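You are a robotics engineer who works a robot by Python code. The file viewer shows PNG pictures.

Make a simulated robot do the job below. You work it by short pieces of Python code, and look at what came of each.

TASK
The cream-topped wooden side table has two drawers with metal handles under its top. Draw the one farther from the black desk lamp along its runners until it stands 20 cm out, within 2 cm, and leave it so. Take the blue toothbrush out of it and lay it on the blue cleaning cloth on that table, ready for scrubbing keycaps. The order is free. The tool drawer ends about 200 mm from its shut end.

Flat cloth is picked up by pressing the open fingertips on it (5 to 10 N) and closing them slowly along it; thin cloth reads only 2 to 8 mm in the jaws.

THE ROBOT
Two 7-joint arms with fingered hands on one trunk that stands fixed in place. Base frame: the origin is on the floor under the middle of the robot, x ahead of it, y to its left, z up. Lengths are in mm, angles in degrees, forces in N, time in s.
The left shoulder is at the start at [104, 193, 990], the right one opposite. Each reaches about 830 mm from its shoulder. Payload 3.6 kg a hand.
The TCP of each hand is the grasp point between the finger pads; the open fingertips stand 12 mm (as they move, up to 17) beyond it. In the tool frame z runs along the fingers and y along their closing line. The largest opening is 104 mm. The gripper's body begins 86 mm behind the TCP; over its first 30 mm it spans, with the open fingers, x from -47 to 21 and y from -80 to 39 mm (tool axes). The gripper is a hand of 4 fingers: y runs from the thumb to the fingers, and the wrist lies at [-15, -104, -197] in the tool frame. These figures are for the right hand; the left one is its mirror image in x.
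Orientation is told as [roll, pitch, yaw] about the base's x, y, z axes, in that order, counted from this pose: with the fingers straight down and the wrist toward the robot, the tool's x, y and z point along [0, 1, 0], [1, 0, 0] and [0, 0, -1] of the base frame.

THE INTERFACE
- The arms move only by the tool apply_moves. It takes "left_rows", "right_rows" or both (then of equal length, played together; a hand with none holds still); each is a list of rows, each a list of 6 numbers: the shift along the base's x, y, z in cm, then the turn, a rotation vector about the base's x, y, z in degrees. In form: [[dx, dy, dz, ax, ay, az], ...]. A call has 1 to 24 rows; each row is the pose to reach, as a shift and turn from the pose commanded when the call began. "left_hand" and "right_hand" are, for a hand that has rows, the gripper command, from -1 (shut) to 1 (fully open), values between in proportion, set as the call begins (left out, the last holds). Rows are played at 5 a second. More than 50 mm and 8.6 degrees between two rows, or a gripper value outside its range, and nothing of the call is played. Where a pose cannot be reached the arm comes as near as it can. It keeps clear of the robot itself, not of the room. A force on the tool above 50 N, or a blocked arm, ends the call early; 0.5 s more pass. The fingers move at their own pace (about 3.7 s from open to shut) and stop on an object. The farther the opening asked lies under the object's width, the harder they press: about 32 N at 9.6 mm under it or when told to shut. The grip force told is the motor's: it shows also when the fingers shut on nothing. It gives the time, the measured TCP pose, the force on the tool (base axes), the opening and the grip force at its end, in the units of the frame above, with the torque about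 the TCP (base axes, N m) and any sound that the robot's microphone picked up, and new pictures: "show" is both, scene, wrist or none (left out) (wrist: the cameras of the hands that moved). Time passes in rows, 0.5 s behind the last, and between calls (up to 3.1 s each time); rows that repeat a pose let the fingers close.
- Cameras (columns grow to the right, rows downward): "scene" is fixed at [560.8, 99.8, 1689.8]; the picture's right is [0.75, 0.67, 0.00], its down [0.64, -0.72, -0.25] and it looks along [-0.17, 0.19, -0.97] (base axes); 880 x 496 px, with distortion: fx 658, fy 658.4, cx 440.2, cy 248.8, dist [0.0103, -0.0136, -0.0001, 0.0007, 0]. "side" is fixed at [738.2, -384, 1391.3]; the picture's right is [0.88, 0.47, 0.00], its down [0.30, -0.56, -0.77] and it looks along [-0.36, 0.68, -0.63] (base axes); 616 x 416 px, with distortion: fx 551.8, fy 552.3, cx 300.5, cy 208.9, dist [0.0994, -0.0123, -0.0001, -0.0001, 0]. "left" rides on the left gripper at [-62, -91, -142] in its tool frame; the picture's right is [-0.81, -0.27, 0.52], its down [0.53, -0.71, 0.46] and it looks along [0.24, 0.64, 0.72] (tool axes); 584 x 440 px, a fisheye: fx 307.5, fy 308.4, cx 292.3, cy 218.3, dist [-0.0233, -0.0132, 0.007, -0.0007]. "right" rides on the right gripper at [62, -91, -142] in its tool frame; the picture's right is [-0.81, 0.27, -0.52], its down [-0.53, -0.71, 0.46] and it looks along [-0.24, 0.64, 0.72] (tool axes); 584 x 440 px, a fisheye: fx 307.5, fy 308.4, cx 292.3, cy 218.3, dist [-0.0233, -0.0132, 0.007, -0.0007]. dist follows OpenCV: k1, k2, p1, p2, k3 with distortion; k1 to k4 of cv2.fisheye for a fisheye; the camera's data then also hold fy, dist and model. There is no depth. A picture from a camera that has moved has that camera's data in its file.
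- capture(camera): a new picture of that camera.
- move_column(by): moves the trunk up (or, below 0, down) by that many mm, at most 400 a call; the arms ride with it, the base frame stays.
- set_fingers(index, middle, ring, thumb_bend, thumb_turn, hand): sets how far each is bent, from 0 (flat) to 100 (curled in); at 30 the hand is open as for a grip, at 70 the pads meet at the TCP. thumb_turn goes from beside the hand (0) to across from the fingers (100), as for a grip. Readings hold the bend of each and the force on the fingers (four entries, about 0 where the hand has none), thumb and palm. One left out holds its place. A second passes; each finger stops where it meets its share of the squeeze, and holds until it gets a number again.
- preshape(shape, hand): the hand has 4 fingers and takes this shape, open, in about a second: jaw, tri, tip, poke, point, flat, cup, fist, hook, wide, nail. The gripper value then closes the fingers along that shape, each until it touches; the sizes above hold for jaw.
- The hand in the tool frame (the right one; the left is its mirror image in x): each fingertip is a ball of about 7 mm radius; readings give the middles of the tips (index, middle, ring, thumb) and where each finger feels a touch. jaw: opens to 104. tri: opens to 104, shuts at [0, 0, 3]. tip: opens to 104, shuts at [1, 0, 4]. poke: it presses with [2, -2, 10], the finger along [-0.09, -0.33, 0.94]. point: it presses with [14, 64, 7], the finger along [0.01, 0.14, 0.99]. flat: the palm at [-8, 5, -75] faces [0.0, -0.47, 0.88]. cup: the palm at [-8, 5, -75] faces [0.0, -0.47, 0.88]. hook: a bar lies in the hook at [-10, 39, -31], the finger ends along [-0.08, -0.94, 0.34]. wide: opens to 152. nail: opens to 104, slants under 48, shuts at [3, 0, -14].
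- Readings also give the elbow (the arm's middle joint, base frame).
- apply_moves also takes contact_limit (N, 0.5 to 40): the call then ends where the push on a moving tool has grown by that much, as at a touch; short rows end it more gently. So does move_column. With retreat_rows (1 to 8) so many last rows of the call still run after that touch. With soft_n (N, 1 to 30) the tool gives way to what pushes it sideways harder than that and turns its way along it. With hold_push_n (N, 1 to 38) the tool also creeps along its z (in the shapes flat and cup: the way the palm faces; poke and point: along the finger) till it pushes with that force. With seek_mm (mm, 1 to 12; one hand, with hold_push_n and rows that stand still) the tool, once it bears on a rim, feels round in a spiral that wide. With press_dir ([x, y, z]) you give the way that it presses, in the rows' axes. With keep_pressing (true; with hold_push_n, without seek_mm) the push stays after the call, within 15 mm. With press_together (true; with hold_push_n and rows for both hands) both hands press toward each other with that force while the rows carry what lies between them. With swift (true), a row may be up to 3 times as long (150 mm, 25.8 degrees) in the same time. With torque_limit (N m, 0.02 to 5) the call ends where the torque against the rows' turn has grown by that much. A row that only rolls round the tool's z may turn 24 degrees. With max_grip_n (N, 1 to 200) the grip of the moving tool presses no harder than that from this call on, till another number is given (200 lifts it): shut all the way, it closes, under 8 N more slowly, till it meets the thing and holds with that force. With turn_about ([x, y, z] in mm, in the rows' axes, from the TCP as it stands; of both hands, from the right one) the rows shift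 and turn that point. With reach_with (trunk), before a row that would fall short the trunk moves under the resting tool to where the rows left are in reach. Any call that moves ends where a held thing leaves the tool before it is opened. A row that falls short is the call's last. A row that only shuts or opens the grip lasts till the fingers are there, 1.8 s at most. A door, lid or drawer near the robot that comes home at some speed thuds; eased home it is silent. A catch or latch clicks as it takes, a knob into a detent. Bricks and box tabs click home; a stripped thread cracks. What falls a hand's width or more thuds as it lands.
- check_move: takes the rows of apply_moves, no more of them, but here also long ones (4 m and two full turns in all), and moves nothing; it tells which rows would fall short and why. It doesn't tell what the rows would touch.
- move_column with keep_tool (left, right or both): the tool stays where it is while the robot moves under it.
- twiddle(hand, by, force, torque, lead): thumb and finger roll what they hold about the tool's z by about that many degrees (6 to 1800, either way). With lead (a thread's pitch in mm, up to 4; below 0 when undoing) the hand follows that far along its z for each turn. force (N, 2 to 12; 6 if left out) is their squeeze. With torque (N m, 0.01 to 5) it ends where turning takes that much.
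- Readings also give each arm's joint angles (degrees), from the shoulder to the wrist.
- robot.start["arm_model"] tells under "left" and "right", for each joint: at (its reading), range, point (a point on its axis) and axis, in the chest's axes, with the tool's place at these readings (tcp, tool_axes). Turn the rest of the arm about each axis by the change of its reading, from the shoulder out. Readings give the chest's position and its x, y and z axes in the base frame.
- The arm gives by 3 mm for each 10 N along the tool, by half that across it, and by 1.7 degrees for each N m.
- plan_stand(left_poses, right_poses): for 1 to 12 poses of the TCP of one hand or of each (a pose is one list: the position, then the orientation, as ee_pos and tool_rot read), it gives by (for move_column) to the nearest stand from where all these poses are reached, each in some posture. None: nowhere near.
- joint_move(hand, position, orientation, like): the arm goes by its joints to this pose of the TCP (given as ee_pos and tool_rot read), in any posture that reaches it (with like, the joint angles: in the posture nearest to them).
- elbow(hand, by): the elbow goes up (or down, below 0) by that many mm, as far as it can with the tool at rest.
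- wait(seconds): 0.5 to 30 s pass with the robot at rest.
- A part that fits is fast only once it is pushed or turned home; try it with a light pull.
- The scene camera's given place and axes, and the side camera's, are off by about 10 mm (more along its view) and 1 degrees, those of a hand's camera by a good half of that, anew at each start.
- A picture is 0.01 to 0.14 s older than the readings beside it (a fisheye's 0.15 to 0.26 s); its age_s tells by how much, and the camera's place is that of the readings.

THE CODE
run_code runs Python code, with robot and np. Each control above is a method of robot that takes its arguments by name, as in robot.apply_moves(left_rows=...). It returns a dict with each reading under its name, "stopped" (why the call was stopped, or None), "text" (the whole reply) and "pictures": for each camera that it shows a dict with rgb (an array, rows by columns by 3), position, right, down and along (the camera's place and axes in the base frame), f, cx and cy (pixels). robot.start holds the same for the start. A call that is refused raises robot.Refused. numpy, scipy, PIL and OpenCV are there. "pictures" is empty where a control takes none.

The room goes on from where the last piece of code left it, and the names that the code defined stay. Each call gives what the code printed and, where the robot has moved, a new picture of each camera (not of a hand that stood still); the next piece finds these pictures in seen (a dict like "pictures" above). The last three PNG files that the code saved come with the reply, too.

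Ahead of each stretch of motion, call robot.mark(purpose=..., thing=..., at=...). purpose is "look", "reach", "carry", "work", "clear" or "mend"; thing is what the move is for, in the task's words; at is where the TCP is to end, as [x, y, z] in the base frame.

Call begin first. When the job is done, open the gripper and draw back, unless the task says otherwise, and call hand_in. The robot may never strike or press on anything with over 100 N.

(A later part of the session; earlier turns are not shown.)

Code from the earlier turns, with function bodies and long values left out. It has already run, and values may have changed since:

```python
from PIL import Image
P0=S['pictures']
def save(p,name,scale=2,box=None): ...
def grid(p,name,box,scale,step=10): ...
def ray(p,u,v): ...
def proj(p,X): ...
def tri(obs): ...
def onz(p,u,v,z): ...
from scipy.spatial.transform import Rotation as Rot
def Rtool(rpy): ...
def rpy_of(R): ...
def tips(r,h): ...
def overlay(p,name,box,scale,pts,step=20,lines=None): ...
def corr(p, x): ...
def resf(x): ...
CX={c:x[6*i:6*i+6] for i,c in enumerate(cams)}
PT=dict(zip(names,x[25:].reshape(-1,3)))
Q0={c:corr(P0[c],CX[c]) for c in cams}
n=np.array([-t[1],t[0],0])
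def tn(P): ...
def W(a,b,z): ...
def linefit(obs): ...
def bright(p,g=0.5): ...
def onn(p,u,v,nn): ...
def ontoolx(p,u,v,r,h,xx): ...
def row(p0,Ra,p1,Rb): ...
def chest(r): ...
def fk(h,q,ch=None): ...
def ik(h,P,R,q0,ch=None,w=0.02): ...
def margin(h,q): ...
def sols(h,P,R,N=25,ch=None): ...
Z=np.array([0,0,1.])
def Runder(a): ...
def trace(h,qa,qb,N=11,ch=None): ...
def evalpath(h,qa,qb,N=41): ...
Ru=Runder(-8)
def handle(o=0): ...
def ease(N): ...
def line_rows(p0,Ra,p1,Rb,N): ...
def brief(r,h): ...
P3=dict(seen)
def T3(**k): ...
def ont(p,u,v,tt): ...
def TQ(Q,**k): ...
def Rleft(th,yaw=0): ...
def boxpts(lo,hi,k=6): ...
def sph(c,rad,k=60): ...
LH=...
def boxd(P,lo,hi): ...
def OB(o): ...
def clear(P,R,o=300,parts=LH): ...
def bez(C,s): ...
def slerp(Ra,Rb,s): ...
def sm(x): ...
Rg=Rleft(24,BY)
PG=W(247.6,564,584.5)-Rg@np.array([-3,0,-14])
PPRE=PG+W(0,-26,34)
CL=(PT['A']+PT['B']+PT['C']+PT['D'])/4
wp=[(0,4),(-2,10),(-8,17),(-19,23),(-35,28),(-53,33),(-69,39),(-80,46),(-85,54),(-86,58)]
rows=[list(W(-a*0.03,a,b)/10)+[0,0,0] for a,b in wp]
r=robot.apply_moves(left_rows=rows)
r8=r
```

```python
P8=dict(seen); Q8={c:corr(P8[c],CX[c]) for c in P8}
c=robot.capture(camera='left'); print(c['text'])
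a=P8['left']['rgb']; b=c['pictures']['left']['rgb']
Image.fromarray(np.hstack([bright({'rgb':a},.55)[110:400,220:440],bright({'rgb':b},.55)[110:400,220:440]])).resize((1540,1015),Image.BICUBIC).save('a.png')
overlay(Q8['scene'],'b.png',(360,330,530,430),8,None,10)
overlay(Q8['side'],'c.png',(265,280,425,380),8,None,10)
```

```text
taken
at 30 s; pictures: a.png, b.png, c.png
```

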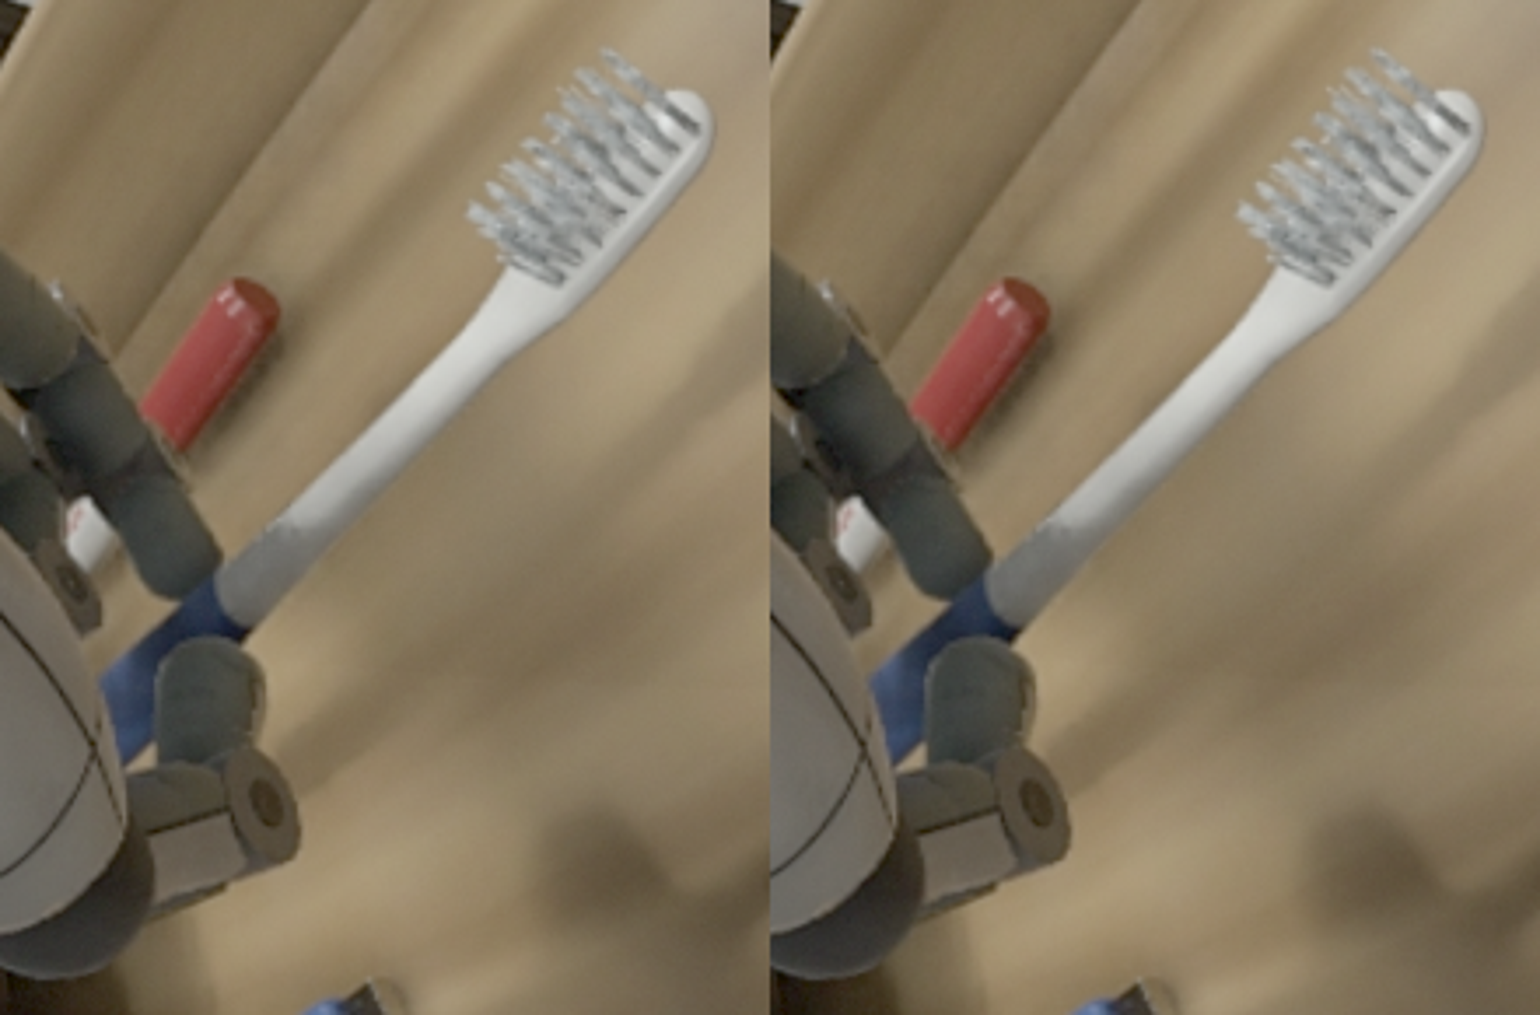

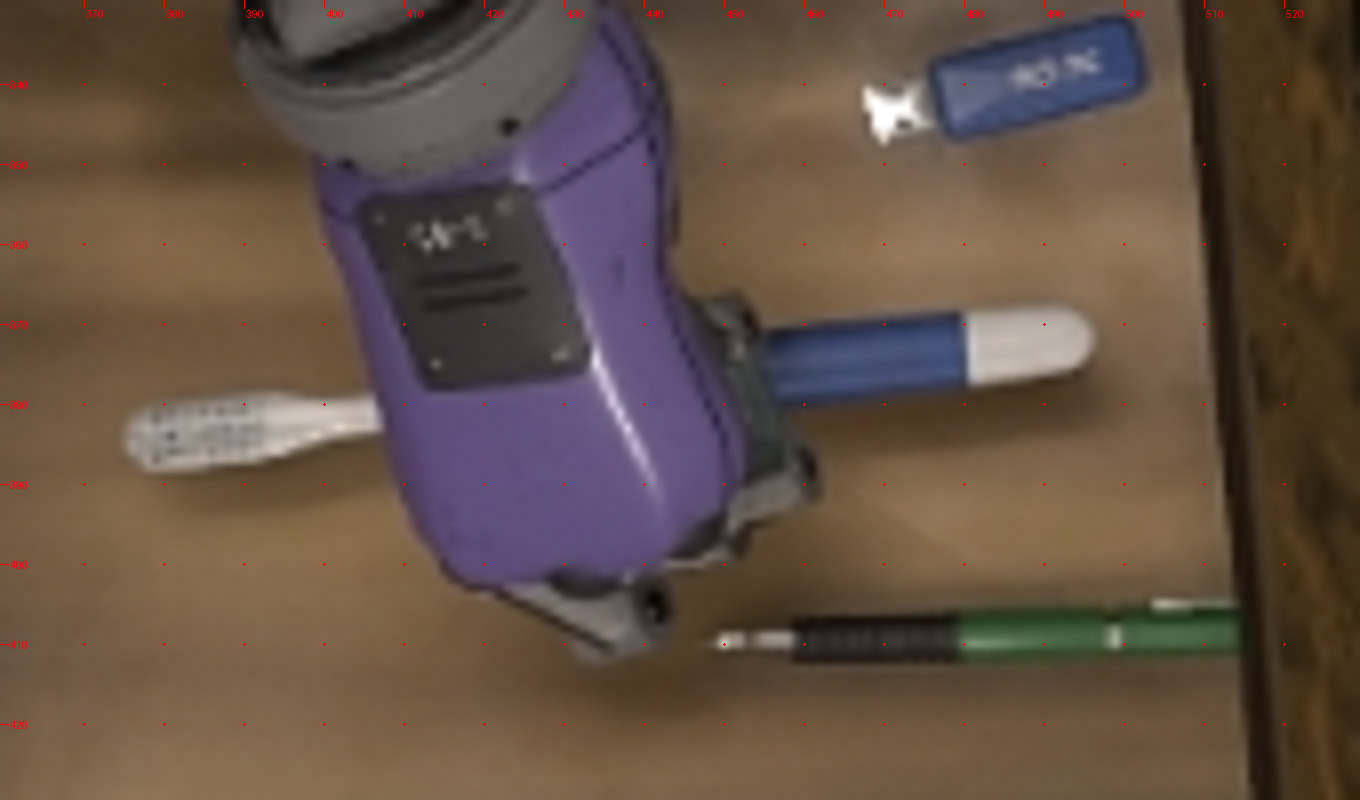

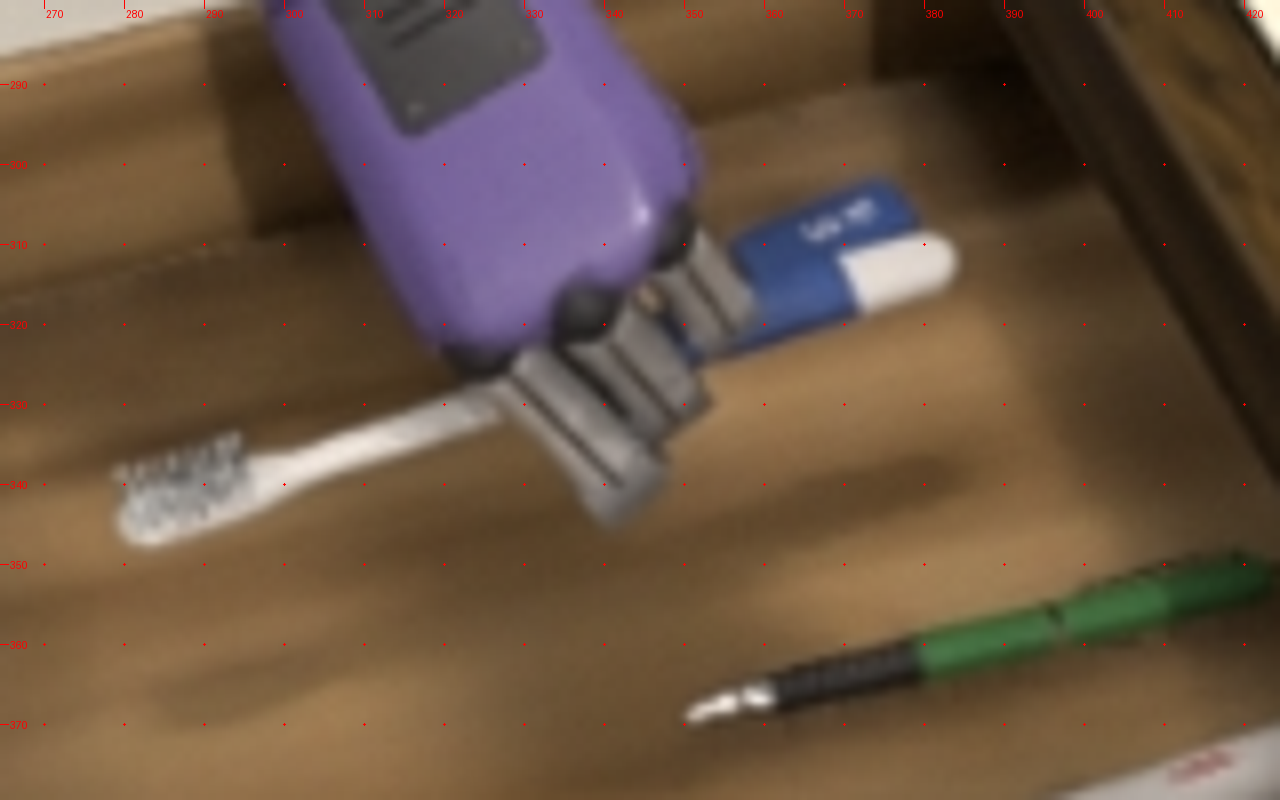

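```python
hd,_=tri([(Q8['scene'],374.8,384.3),(Q8['side'],279,345.3),(Q8['left'],421.5,138)]); tl,_2=tri([(Q8['scene'],496.3,371.8),(Q8['side'],384,311.5)])
print(tn(hd).round(1),_,tn(tl).round(1),_2,np.linalg.norm(hd-tl))
p8=np.array(r8['left_ee_pos']); R8=Rtool(r8['left_tool_rot'])
hdT=R8.T@(hd-p8); tlT=R8.T@(tl-p8); midT=(hdT+tlT)/2
Rp=Rot.from_euler('z',35,degrees=True).as_matrix()@R8
PP=CL-Rp@midT; PP[2]=739
print(tn(PP).round(1),tn(PP+Rp@hdT).round(1),tn(PP+Rp@tlT).round(1))
parts=dict(LH); parts['brush']=np.array([hdT+(tlT-hdT)*s for s in np.linspace(0,1,30)])
N=22
C=[p8,p8+W(0,-8,130),W(235,500,830),PP+W(10,-40,90),PP]
ss=np.linspace(0,1,400); B=np.array([bez(C,s) for s in ss]); L=np.r_[0,np.cumsum(np.linalg.norm(np.diff(B,axis=0),axis=1))]
path=[(bez(C,np.interp(e*L[-1],L,ss)),slerp(R8,Rp,sm((i+1)/(N-2)))) for i,e in enumerate(ease(N))]
q=np.array(r8['left_joint angles']); prev=p8
for P,R in path:
    q,e=ik('left',P,R,q); pts=fk('left',q)[2]; print(tn(P).round(),round(np.linalg.norm(P-prev)),clear(P,R,300,parts)[0],q.round(),round(e,1),tn(pts[3]).round(),tn(pts[5]).round()); prev=P
rowsC=[row(p8,R8,P,R) for P,R in path]
print(robot.check_move(left_rows=rowsC+[row(p8,R8,PP-12*Z,Rp)])['text'])
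print('bottle cap',tn(tri([(Q0['scene'],783,138),(Q0['side'],522,60)])[0]).round(),'bowl',tn(tri([(Q0['scene'],590,164),(Q0['side'],401.5,141)])[0]).round())
```

```text
[252.4 375.2 634.1] [[0.5, -0.2], [0.5, -0.1], [2.3, -3.0]] [245.3 564.1 643.2] [[0.1, 0.0], [-0.1, -0.0]] 189.31931045971956
[179.1 750.6 739. ] [244.1 662.3 741.7] [130.  813.  750.8]
[250. 485. 634.] 2 (np.float64(41.1), 'brush', 'front') [-45. 133.  44. 122.  14. -49.  66.] 0.0 [-53. 523. 998.] [147. 415. 820.]
[250. 484. 640.] 6 (np.float64(39.9), 'brush', 'top') [-44. 133.  45. 123.  15. -50.  66.] 0.0 [ -54.  523. 1002.] [148. 413. 826.]
[250. 484. 650.] 10 (np.float64(31.4), 'brush', 'top') [-42. 133.  45. 125.  17. -51.  66.] 0.0 [ -55.  523. 1008.] [150. 410. 836.]
[249. 484. 664.] 14 (np.float64(22.2), 'brush', 'top') [-40. 133.  45. 126.  20. -53.  66.] 0.0 [ -56.  522. 1017.] [151. 408. 851.]
[249. 484. 682.] 18 (np.float64(19.3), 'brush', 'top') [-37. 133.  46. 128.  24. -55.  65.] 0.0 [ -59.  521. 1028.] [153. 405. 868.]
[247. 486. 703.] 21 (np.float64(17.6), 'brush', 'top') [-34. 132.  46. 129.  28. -56.  65.] 0.0 [ -63.  519. 1041.] [155. 404. 889.]
[245. 492. 726.] 24 (np.float64(13.4), 'brush', 'top') [-30. 131.  47. 131.  33. -58.  63.] 0.0 [ -70.  517. 1055.] [156. 406. 912.]
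[241. 502. 750.] 26 (np.float64(27.5), 'brush', 'top') [-25. 130.  47. 131.  39. -58.  61.] 0.0 [ -81.  513. 1068.] [156. 412. 936.]
[236. 520. 771.] 28 (np.float64(47.7), 'brush', 'top') [-22. 128.  47. 129.  44. -58.  58.] 0.0 [ -94.  510. 1078.] [155. 426. 957.]
[230. 543. 787.] 29 (np.float64(62.6), 'brush', 'top') [-19. 126.  47. 127.  48. -58.  54.] 0.0 [-108.  506. 1083.] [153. 445. 973.]
[223. 570. 797.] 30 (np.float64(71.5), 'brush', 'top') [-17. 124.  46. 123.  52. -57.  50.] 0.0 [-119.  504. 1084.] [150. 469. 983.]
[215. 598. 802.] 30 (np.float64(75.0), 'brush', 'top') [-16. 123.  46. 119.  54. -55.  47.] 0.0 [-126.  503. 1083.] [148. 494. 988.]
[208. 626. 803.] 29 (np.float64(74.2), 'brush', 'top') [-16. 122.  45. 115.  55. -54.  44.] 0.0 [-129.  503. 1080.] [145. 519. 989.]
[202. 653. 800.] 28 (np.float64(69.7), 'brush', 'top') [-17. 122.  45. 110.  57. -52.  42.] 0.0 [-129.  504. 1077.] [143. 544. 986.]
[196. 678. 794.] 26 (np.float64(62.6), 'brush', 'top') [-19. 122.  44. 105.  58. -50.  40.] 0.0 [-126.  506. 1074.] [141. 566. 980.]
[191. 699. 786.] 24 (np.float64(54.4), 'brush', 'top') [-20. 123.  44. 101.  58. -48.  39.] 0.0 [-121.  508. 1070.] [140. 586. 972.]
[187. 717. 776.] 21 (np.float64(44.5), 'brush', 'top') [-22. 124.  44.  97.  59. -46.  39.] 0.0 [-116.  510. 1065.] [139. 603. 962.]
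[184. 731. 765.] 18 (np.float64(33.8), 'brush', 'top') [-25. 125.  44.  93.  59. -44.  39.] 0.0 [-110.  512. 1060.] [138. 616. 951.]
[181. 741. 755.] 14 (np.float64(23.6), 'brush', 'top') [-26. 125.  44.  91.  58. -43.  39.] 0.0 [-105.  514. 1055.] [137. 625. 941.]
[180. 747. 746.] 10 (np.float64(15.1), 'brush', 'top') [-28. 126.  43.  89.  58. -41.  39.] 0.0 [-102.  515. 1051.] [136. 631. 933.]
[179. 750. 741.] 6 (np.float64(9.6), 'brush', 'top') [-29. 126.  43.  88.  58. -40.  39.] 0.0 [-100.  516. 1048.] [135. 634. 927.]
[179. 751. 739.] 2 (np.float64(7.7), 'brush', 'top') [-29. 126.  43.  88.  58. -40.  39.] 0.0 [ -99.  516. 1047.] [135. 635. 925.]
every row is in reach
left fingertips at the last pose, as now bent (base frame): [[667.0, 393.0, 737.0], [653.0, 389.0, 778.0], [653.0, 402.0, 792.0], [644.0, 396.0, 738.0]]
bottle cap [ 11. 903. 948.] bowl [-32. 709. 792.]
at 30 s; pictures: scene, side
```

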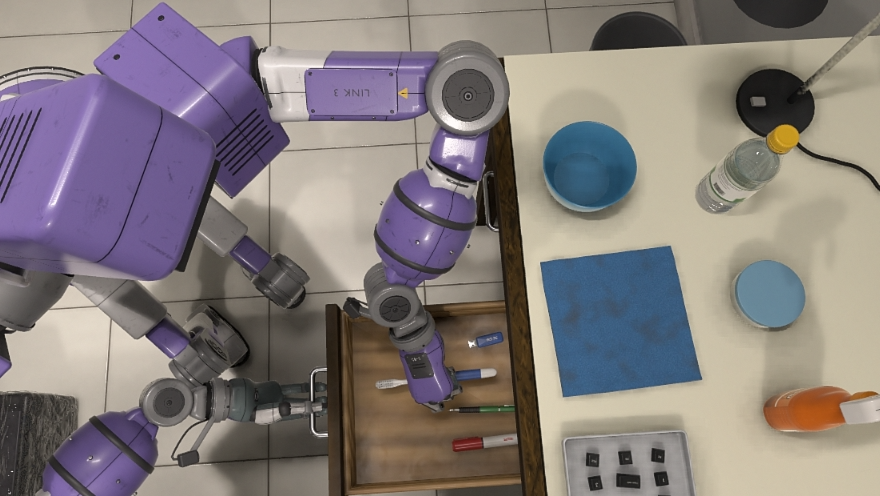

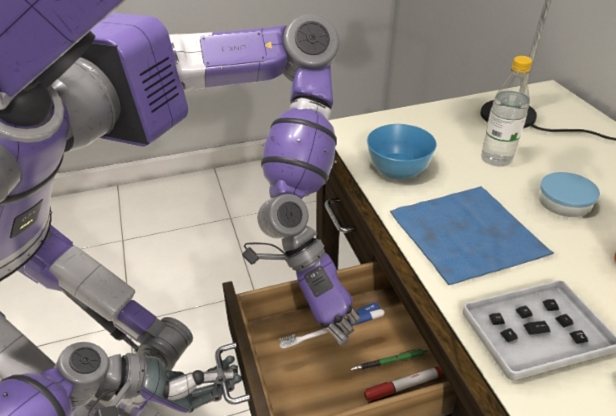

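```python
PP[2]=740
C=[p8,p8+W(0,-20,130),W(235,480,835),PP+W(10,-40,90),PP]
B=np.array([bez(C,s) for s in ss]); L=np.r_[0,np.cumsum(np.linalg.norm(np.diff(B,axis=0),axis=1))]
path=[(bez(C,np.interp(e*L[-1],L,ss)),slerp(R8,Rp,sm((i+1)/(N-2)))) for i,e in enumerate(ease(N))]
print(min(clear(P,R,300,parts)[0] for P,R in path[:15]))
robot.mark(purpose='carry',thing='blue toothbrush',at=(PP-9*Z).round().tolist())
r=robot.apply_moves(left_rows=[row(p8,R8,P,R) for P,R in path])
brief(r,'left'); r9=r
if r['stopped'] is None and r['left_finger_gap']>6:
    r=robot.apply_moves(left_rows=[[0,0,-d/10,0,0,0] for d in (2.5,5,7,8.5,10,11.5,13)],contact_limit=2)
    brief(r,'left'); r10=r; print(tn(tips(r,'left')).round(1))
```

```text
(np.float64(21.8), 'brush', 'top')
t 34.7 stopped None
 tn [178.7 751.5 739.2] rot [24.2, 0.2, -8.6] F(tn) [0.4 0.  0.5] tq [-0.01, 0.01, 0.03] gap 7.8 grip 3.4
 ff [2.2, 0.1, 0.2, 0.1, 2.2, 0.0] tips [[-4.3, 9.9, -13.5], [8.3, -3.5, -54.3], [25.3, -6.0, -62.5], [-1.9, -14.5, -15.1]] q [-28.2, 126.4, 42.0, 87.6, 58.3, -39.6, 39.3] chest [88.8, -0.1, 1002.6]
  left_touch [[-2.2, 3.9, -9.4], None, None, [-2.4, -8.5, -10.4]]
  right_touch [[7.0, 10.8, -12.3], None, [-30.2, 9.6, -14.4], None]
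  left joints allow a turn about the tool's z of [10.0, -90.0]
t 36.7 stopped stopped in row 7 (left hand): the force on the tool changed by as much as was asked; the commanded pose now lies on the row's line, as far along as the tool got
 tn [179.2 750.6 726.8] rot [24.2, 0.1, -8.6] F(tn) [-0.6  0.6  2.1] tq [0.0, 0.01, 0.02] gap 7.1 grip 3.5
 ff [3.2, 0.1, 0.1, 0.0, 3.4, 0.1] tips [[-4.4, 10.5, -13.2], [8.3, -3.5, -54.3], [25.3, -6.0, -62.5], [-1.9, -14.5, -15.1]] q [-29.7, 126.8, 41.9, 86.9, 57.0, -38.6, 40.8] chest [88.8, -0.2, 1002.6]
  left_touch [[-1.3, 3.8, -9.5], None, None, [-1.0, -8.3, -9.5]]
  right_touch [[7.1, 10.9, -12.9], None, [-29.9, 11.1, -14.6], None]
  left joints allow a turn about the tool's z of [10.0, -90.0]
  stopped in row 7 (left hand) the force on the tool changed by as much as was asked; the commanded pose now lies on the row's line, as far along as the tool got
[[193.3 749.2 737. ]
 [185.2 736.7 779.7]
 [176.  745.  794.2]
 [172.3 735.6 739.8]]
at 37 s; pictures: scene, left, side
```

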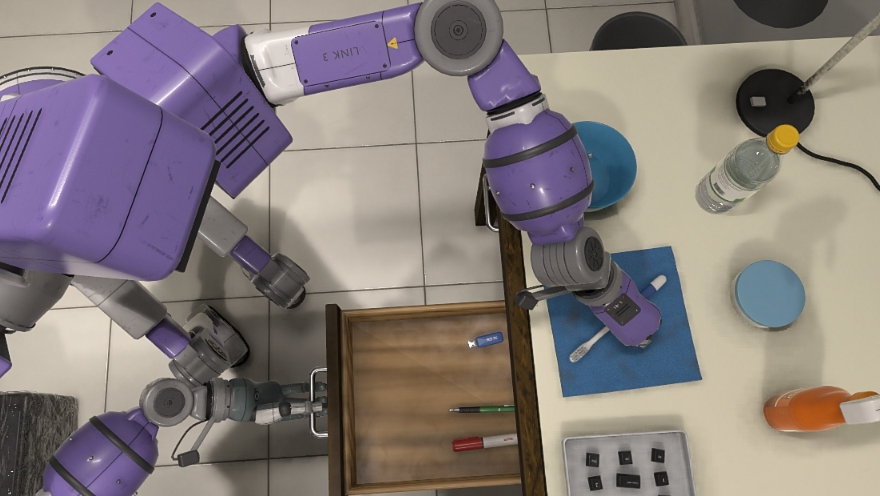

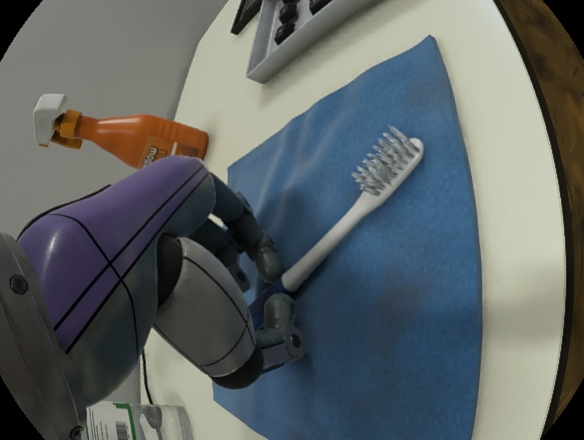

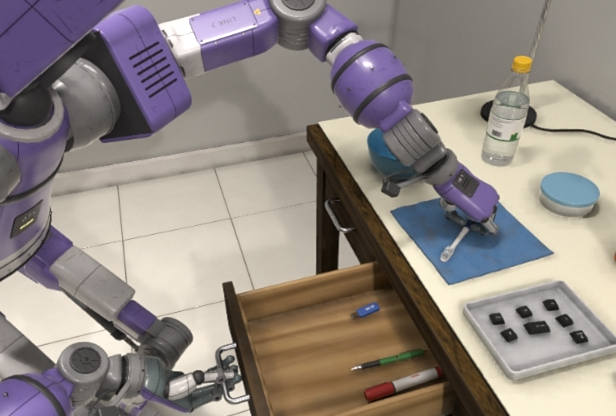

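```python
p10=np.array(r10['left_ee_pos'])
PB=p10+W(-90,-150,170)
robot.mark(purpose='clear',thing='blue toothbrush',at=PB.round().tolist())
r=robot.apply_moves(left_rows=[[0,0,.15,0,0,0],[0,0,.25,0,0,0],[0,0,.3,0,0,0]],left_hand=-1+2*28/104)
brief(r,'left')
if r['left_finger_gap']>20:
    pa=p10+3*Z
    path=[bez([pa,pa+W(0,0,110),PB],s) for s in ease(11)]
    r=robot.apply_moves(left_rows=[row(pa,Rp,P,Rp) for P in path])
    brief(r,'left'); brief(r,'right')
r11=r
```

```text
t 37.7 stopped None
 tn [178.5 750.3 731. ] rot [24.2, 0.2, -8.6] F(tn) [ 0.7 -0.4  0. ] tq [0.02, 0.02, 0.0] gap 27.6 grip 0.1
 ff [0.0, 0.1, 0.1, 0.0, 0.0, 0.0] tips [[-2.0, 21.4, -13.6], [7.4, -4.2, -47.0], [25.0, -7.3, -54.9], [-2.2, -22.6, -15.5]] q [-29.2, 126.7, 41.8, 87.1, 57.3, -38.9, 40.4] chest [88.9, -0.1, 1002.6]
  right_touch [[6.6, 10.9, -12.9], None, [-29.5, 10.4, -14.6], None]
  left joints allow a turn about the tool's z of [10.0, -90.0]
t 40.3 stopped None
 tn [ 88.8 600.8 896.7] rot [23.8, -0.1, -8.3] F(tn) [-1.1 -0.4  0. ] tq [0.01, -0.01, 0.0] gap 27.6 grip 0.2
 ff [0.1, 0.1, 0.0, 0.0, 0.1, 0.0] tips [[-2.0, 21.4, -13.6], [7.4, -4.2, -47.0], [25.0, -7.3, -54.9], [-2.2, -22.6, -15.5]] q [13.0, 100.5, 40.6, 129.0, 67.0, -77.5, 31.8] chest [88.9, -0.1, 1002.6]
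  right_touch [[7.2, 11.1, -13.0], None, [-30.5, 9.4, -13.3], None]
  left joints allow a turn about the tool's z of [200.0, -130.0]
t 40.3 stopped None
 tn [279.7 290.8 631.6] rot [177.6, 81.5, 42.3] F(tn) [-0.1  0.8  0.7] tq [-0.06, -0.04, -0.03] gap 0.0 grip 32.3
 ff [3.9, 0.0, 2.8, 0.1, 0.1, 0.0] tips [[7.0, 7.2, 4.4], [-7.8, 1.3, 3.2], [-27.5, 2.7, 1.2], [0.4, 1.8, -0.5]] q [77.6, 47.1, -104.9, 126.6, -36.2, -47.2, -96.3] chest [88.9, -0.1, 1002.6]
  right_touch [[7.2, 11.1, -13.0], None, [-30.5, 9.4, -13.3], None]
  left joints allow a turn about the tool's z of [200.0, -130.0]
at 40 s; pictures: scene, left, side
```

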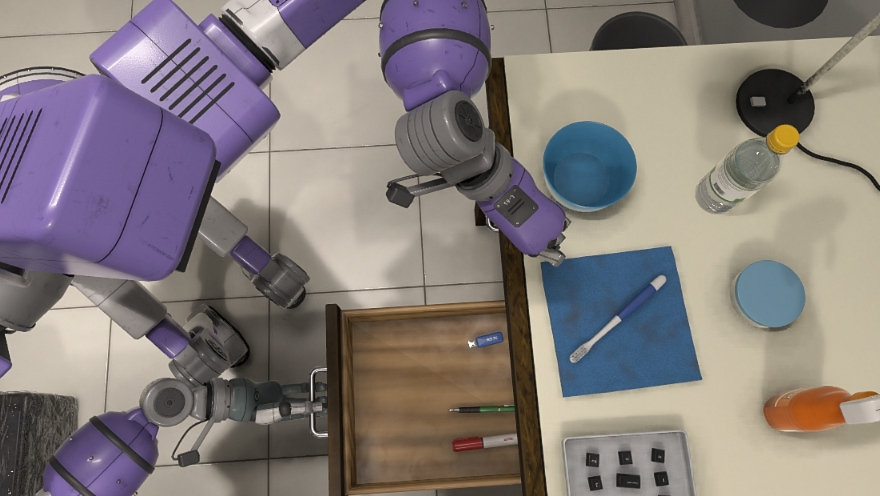

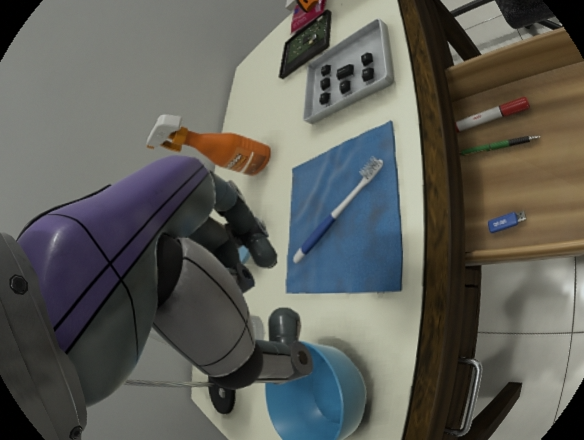

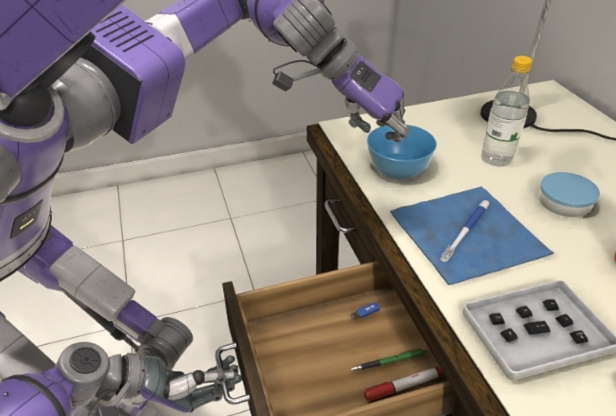

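```python
from scipy.ndimage import map_coordinates
def opening(p):
    q=corr(p,CX['scene']); g=p['rgb'].astype(float).mean(2)
    ns=np.arange(260,470,0.5); out=[]
    for tt in (145,160,175,190,205,345,360,380):
        uv=proj(q,[W(tt,a,680.3) for a in ns]); v=map_coordinates(g,[uv[:,1],uv[:,0]],order=1)
        sc=[v[i-8:i].mean()-v[i:i+8].mean()-v[i:i+30].max() for i in range(8,len(ns)-30)]
        i=int(np.argmax(sc))+8; w=np.arange(i-8,i+8); d=-np.gradient(v)[w].clip(None,0); out.append((ns[w]*d).sum()/d.sum())
    return np.round(out,1)
ref=np.median(opening(P3['scene']))+197
print('front face when shut',ref); o=ref-np.median(opening(seen['scene'])); print('now',o)
if 285<o<310:
    pr=np.array(r11['right_ee_pos'])
    robot.mark(purpose='work',thing='drawer farther from the black desk lamp',at=(pr+(o-200)*n).round().tolist())
    r=robot.apply_moves(right_rows=line_rows(pr,Ru,pr+(o-200)*n,Ru,12),show='scene')
    brief(r,'right'); r12=r
    print(ref-opening(r['pictures']['scene']))
```

```text
front face when shut 607.25
now 300.85
t 43.0 stopped None
 tn [279.  389.4 632.1] rot [177.9, 81.5, 42.5] F(tn) [-1.3 -2.5  1.9] tq [-0.05, -0.04, -0.07] gap 0.0 grip 32.0
 ff [0.1, 0.0, 2.9, 0.0, 1.6, 0.0] tips [[6.8, 5.2, 4.4], [-7.8, 1.3, 3.2], [-26.9, -1.3, -1.3], [0.4, 1.8, -0.5]] q [84.5, 32.4, -101.3, 113.8, -22.3, -46.2, -99.8] chest [88.6, -0.3, 1002.6]
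  right_touch [None, None, [-29.0, 8.7, -17.0], [2.2, 0.2, -19.0]]
  right joints allow a turn about the tool's z of [350.0, -140.0]
[205.05 204.85 205.05 204.55 204.75 176.85 203.85 203.85]
at 43 s; pictures: scene, right, side
```

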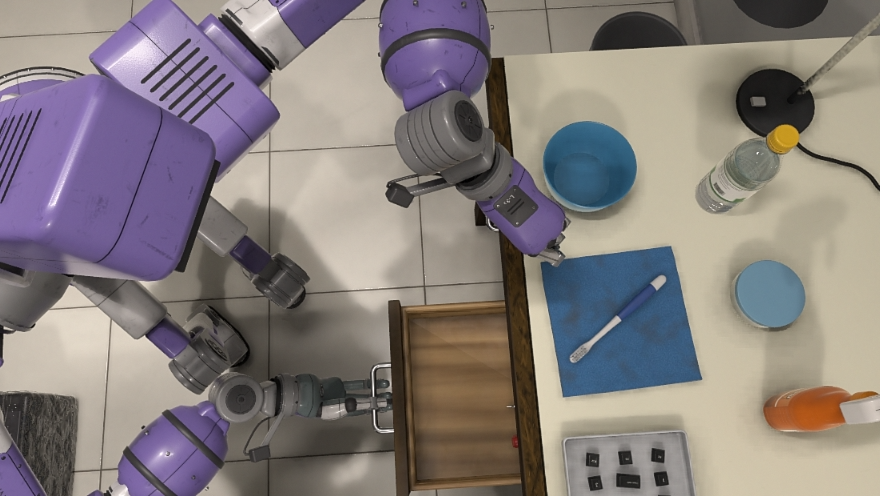

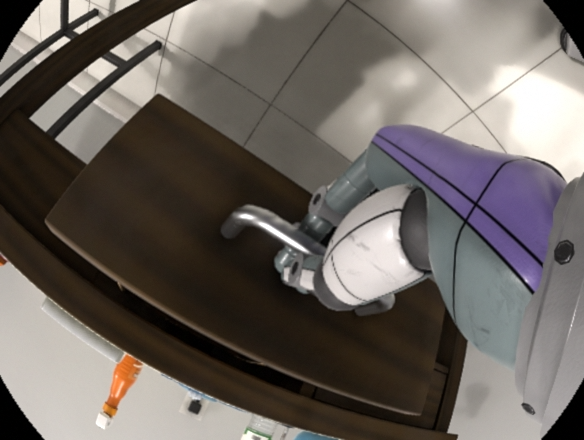

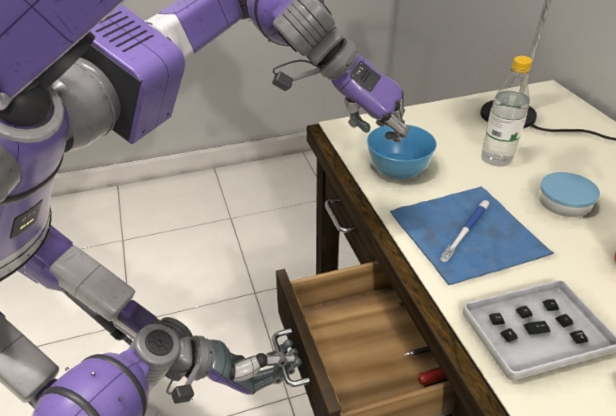

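```python
pr=np.array(r12['right_ee_pos'])
robot.mark(purpose='clear',thing='handle of the drawer farther from the black desk lamp',at=(pr+W(30,-126,0)).round().tolist())
r=robot.apply_moves(right_rows=[list(-n*d/10)+[0,0,0] for d in (0,1,2,4,5,6)],right_hand=0.0)
brief(r,'right')
if r['right_finger_gap']>30:
    r=robot.apply_moves(right_rows=line_rows(pr,Ru,pr+W(30,-120,0),Ru,9),right_hand=1)
    brief(r,'right')
r13=r
c=robot.capture(camera='scene')['pictures']['scene']
print(ref-opening(c))
overlay(corr(c,CX['scene']),'a.png',(360,230,730,496),4,None,20,handle(200))
d=np.abs(c['rgb'].astype(int)-P0['scene']['rgb'].astype(int)).clip(0,85).astype(np.uint8)*3
save(d,'b.png',1.5)
```

```text
t 46.0 stopped None
 tn [280.  383.9 631.4] rot [178.5, 81.3, 43.1] F(tn) [ 0.1  0.3 -0.2] tq [-0.03, -0.02, -0.01] gap 51.9 grip 0.1
 ff [0.0, 0.1, 0.0, 0.0, 0.0, 0.0] tips [[6.0, 33.2, 3.7], [-10.2, 33.2, 3.2], [-26.9, 33.0, -0.3], [-0.2, -34.9, 3.9]] q [84.3, 33.2, -101.4, 114.5, -22.9, -46.0, -99.7] chest [88.8, -0.2, 1002.6]
  right joints allow a turn about the tool's z of [350.0, -140.0]
t 48.3 stopped None
 tn [309.7 265.4 633.2] rot [178.7, 81.5, 43.3] F(tn) [0.2 0.8 0.4] tq [0.01, -0.02, -0.02] gap 98.9 grip 0.1
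 ff [0.1, 0.1, 0.0, 0.0, 0.0, 0.0] tips [[6.0, 57.3, 3.5], [-10.8, 59.4, 3.0], [-28.4, 59.5, -0.1], [-0.7, -58.9, 1.5]] q [76.7, 55.0, -103.4, 127.6, -40.1, -40.6, -92.9] chest [88.9, -0.2, 1002.5]
  right joints allow a turn about the tool's z of [360.0, -130.0]
[200.85 200.75 200.85 200.65 200.65 200.15 200.15 200.05]
at 48 s; pictures: scene, right, side, a.png, b.png
```

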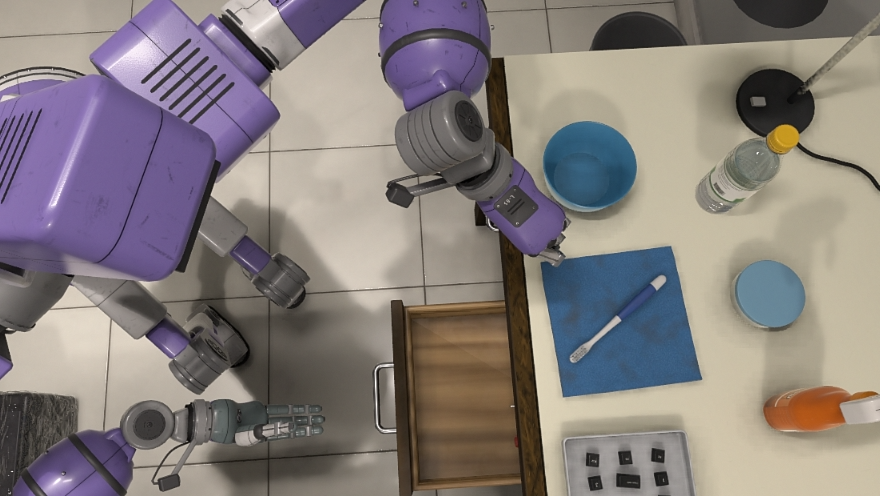

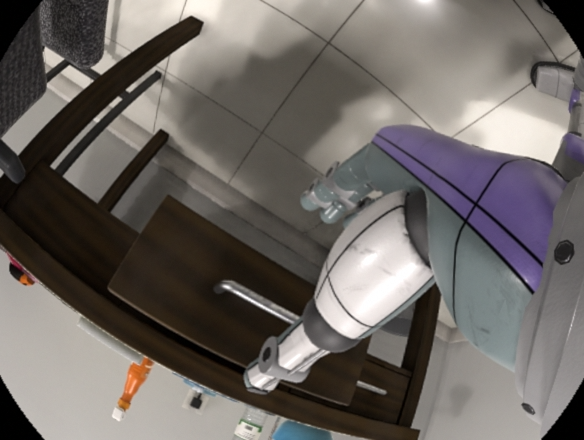

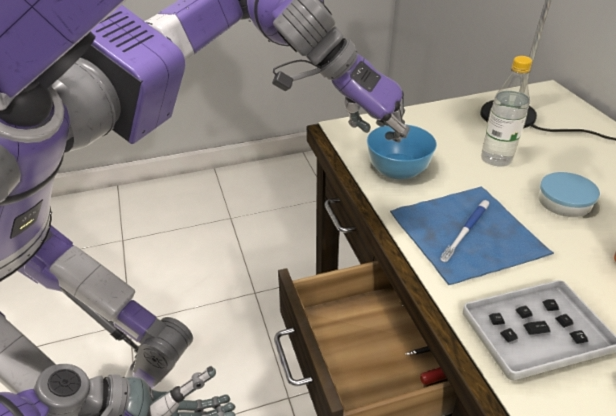

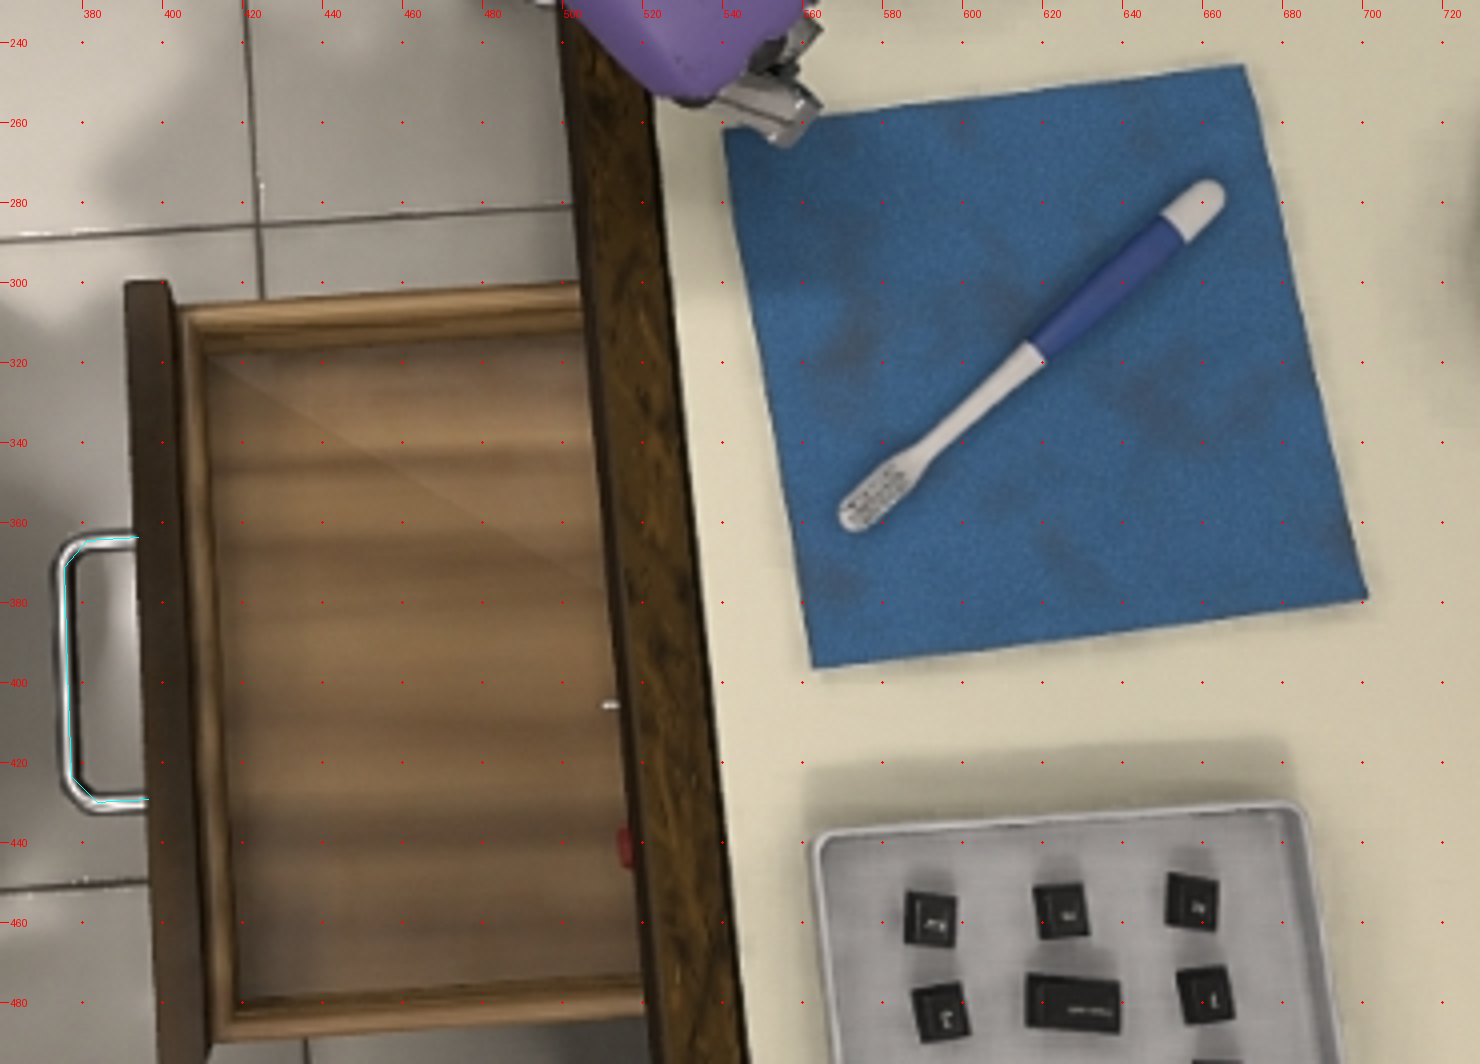

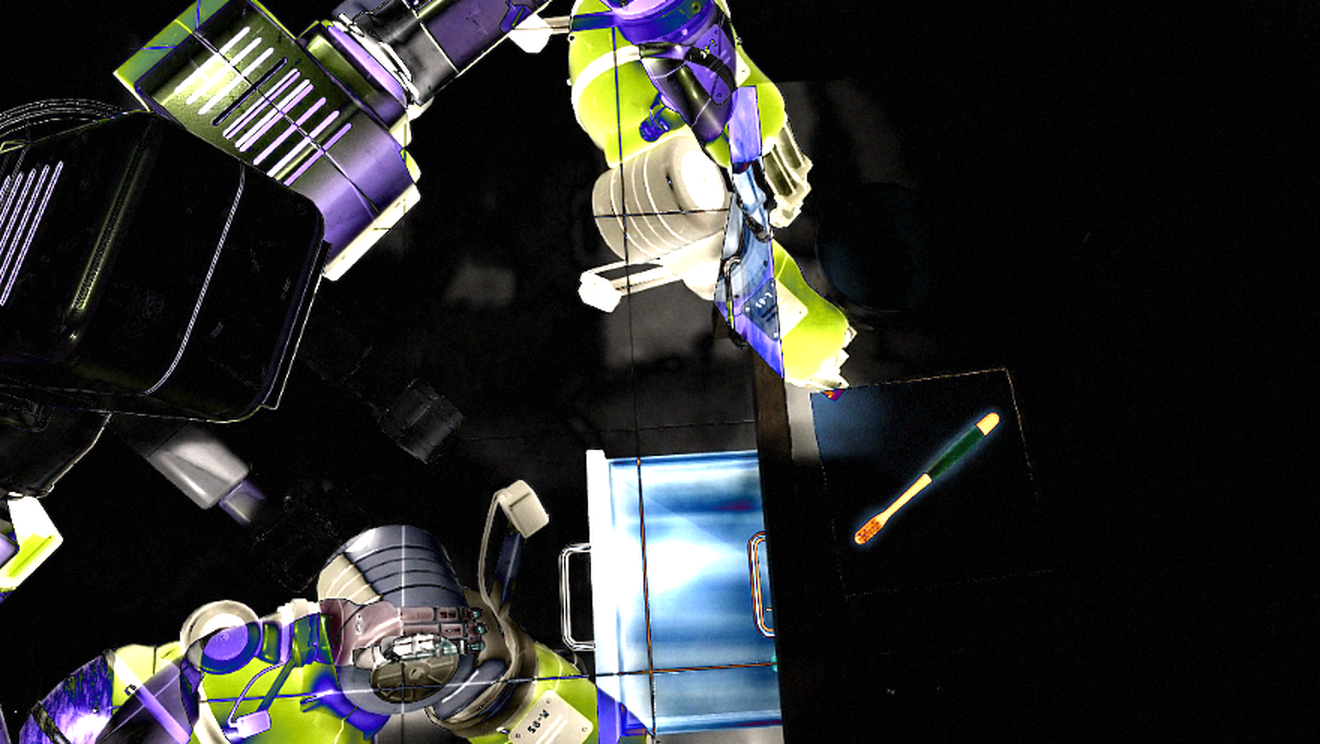

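Request:
hand_in()

```text
Handed in.
```

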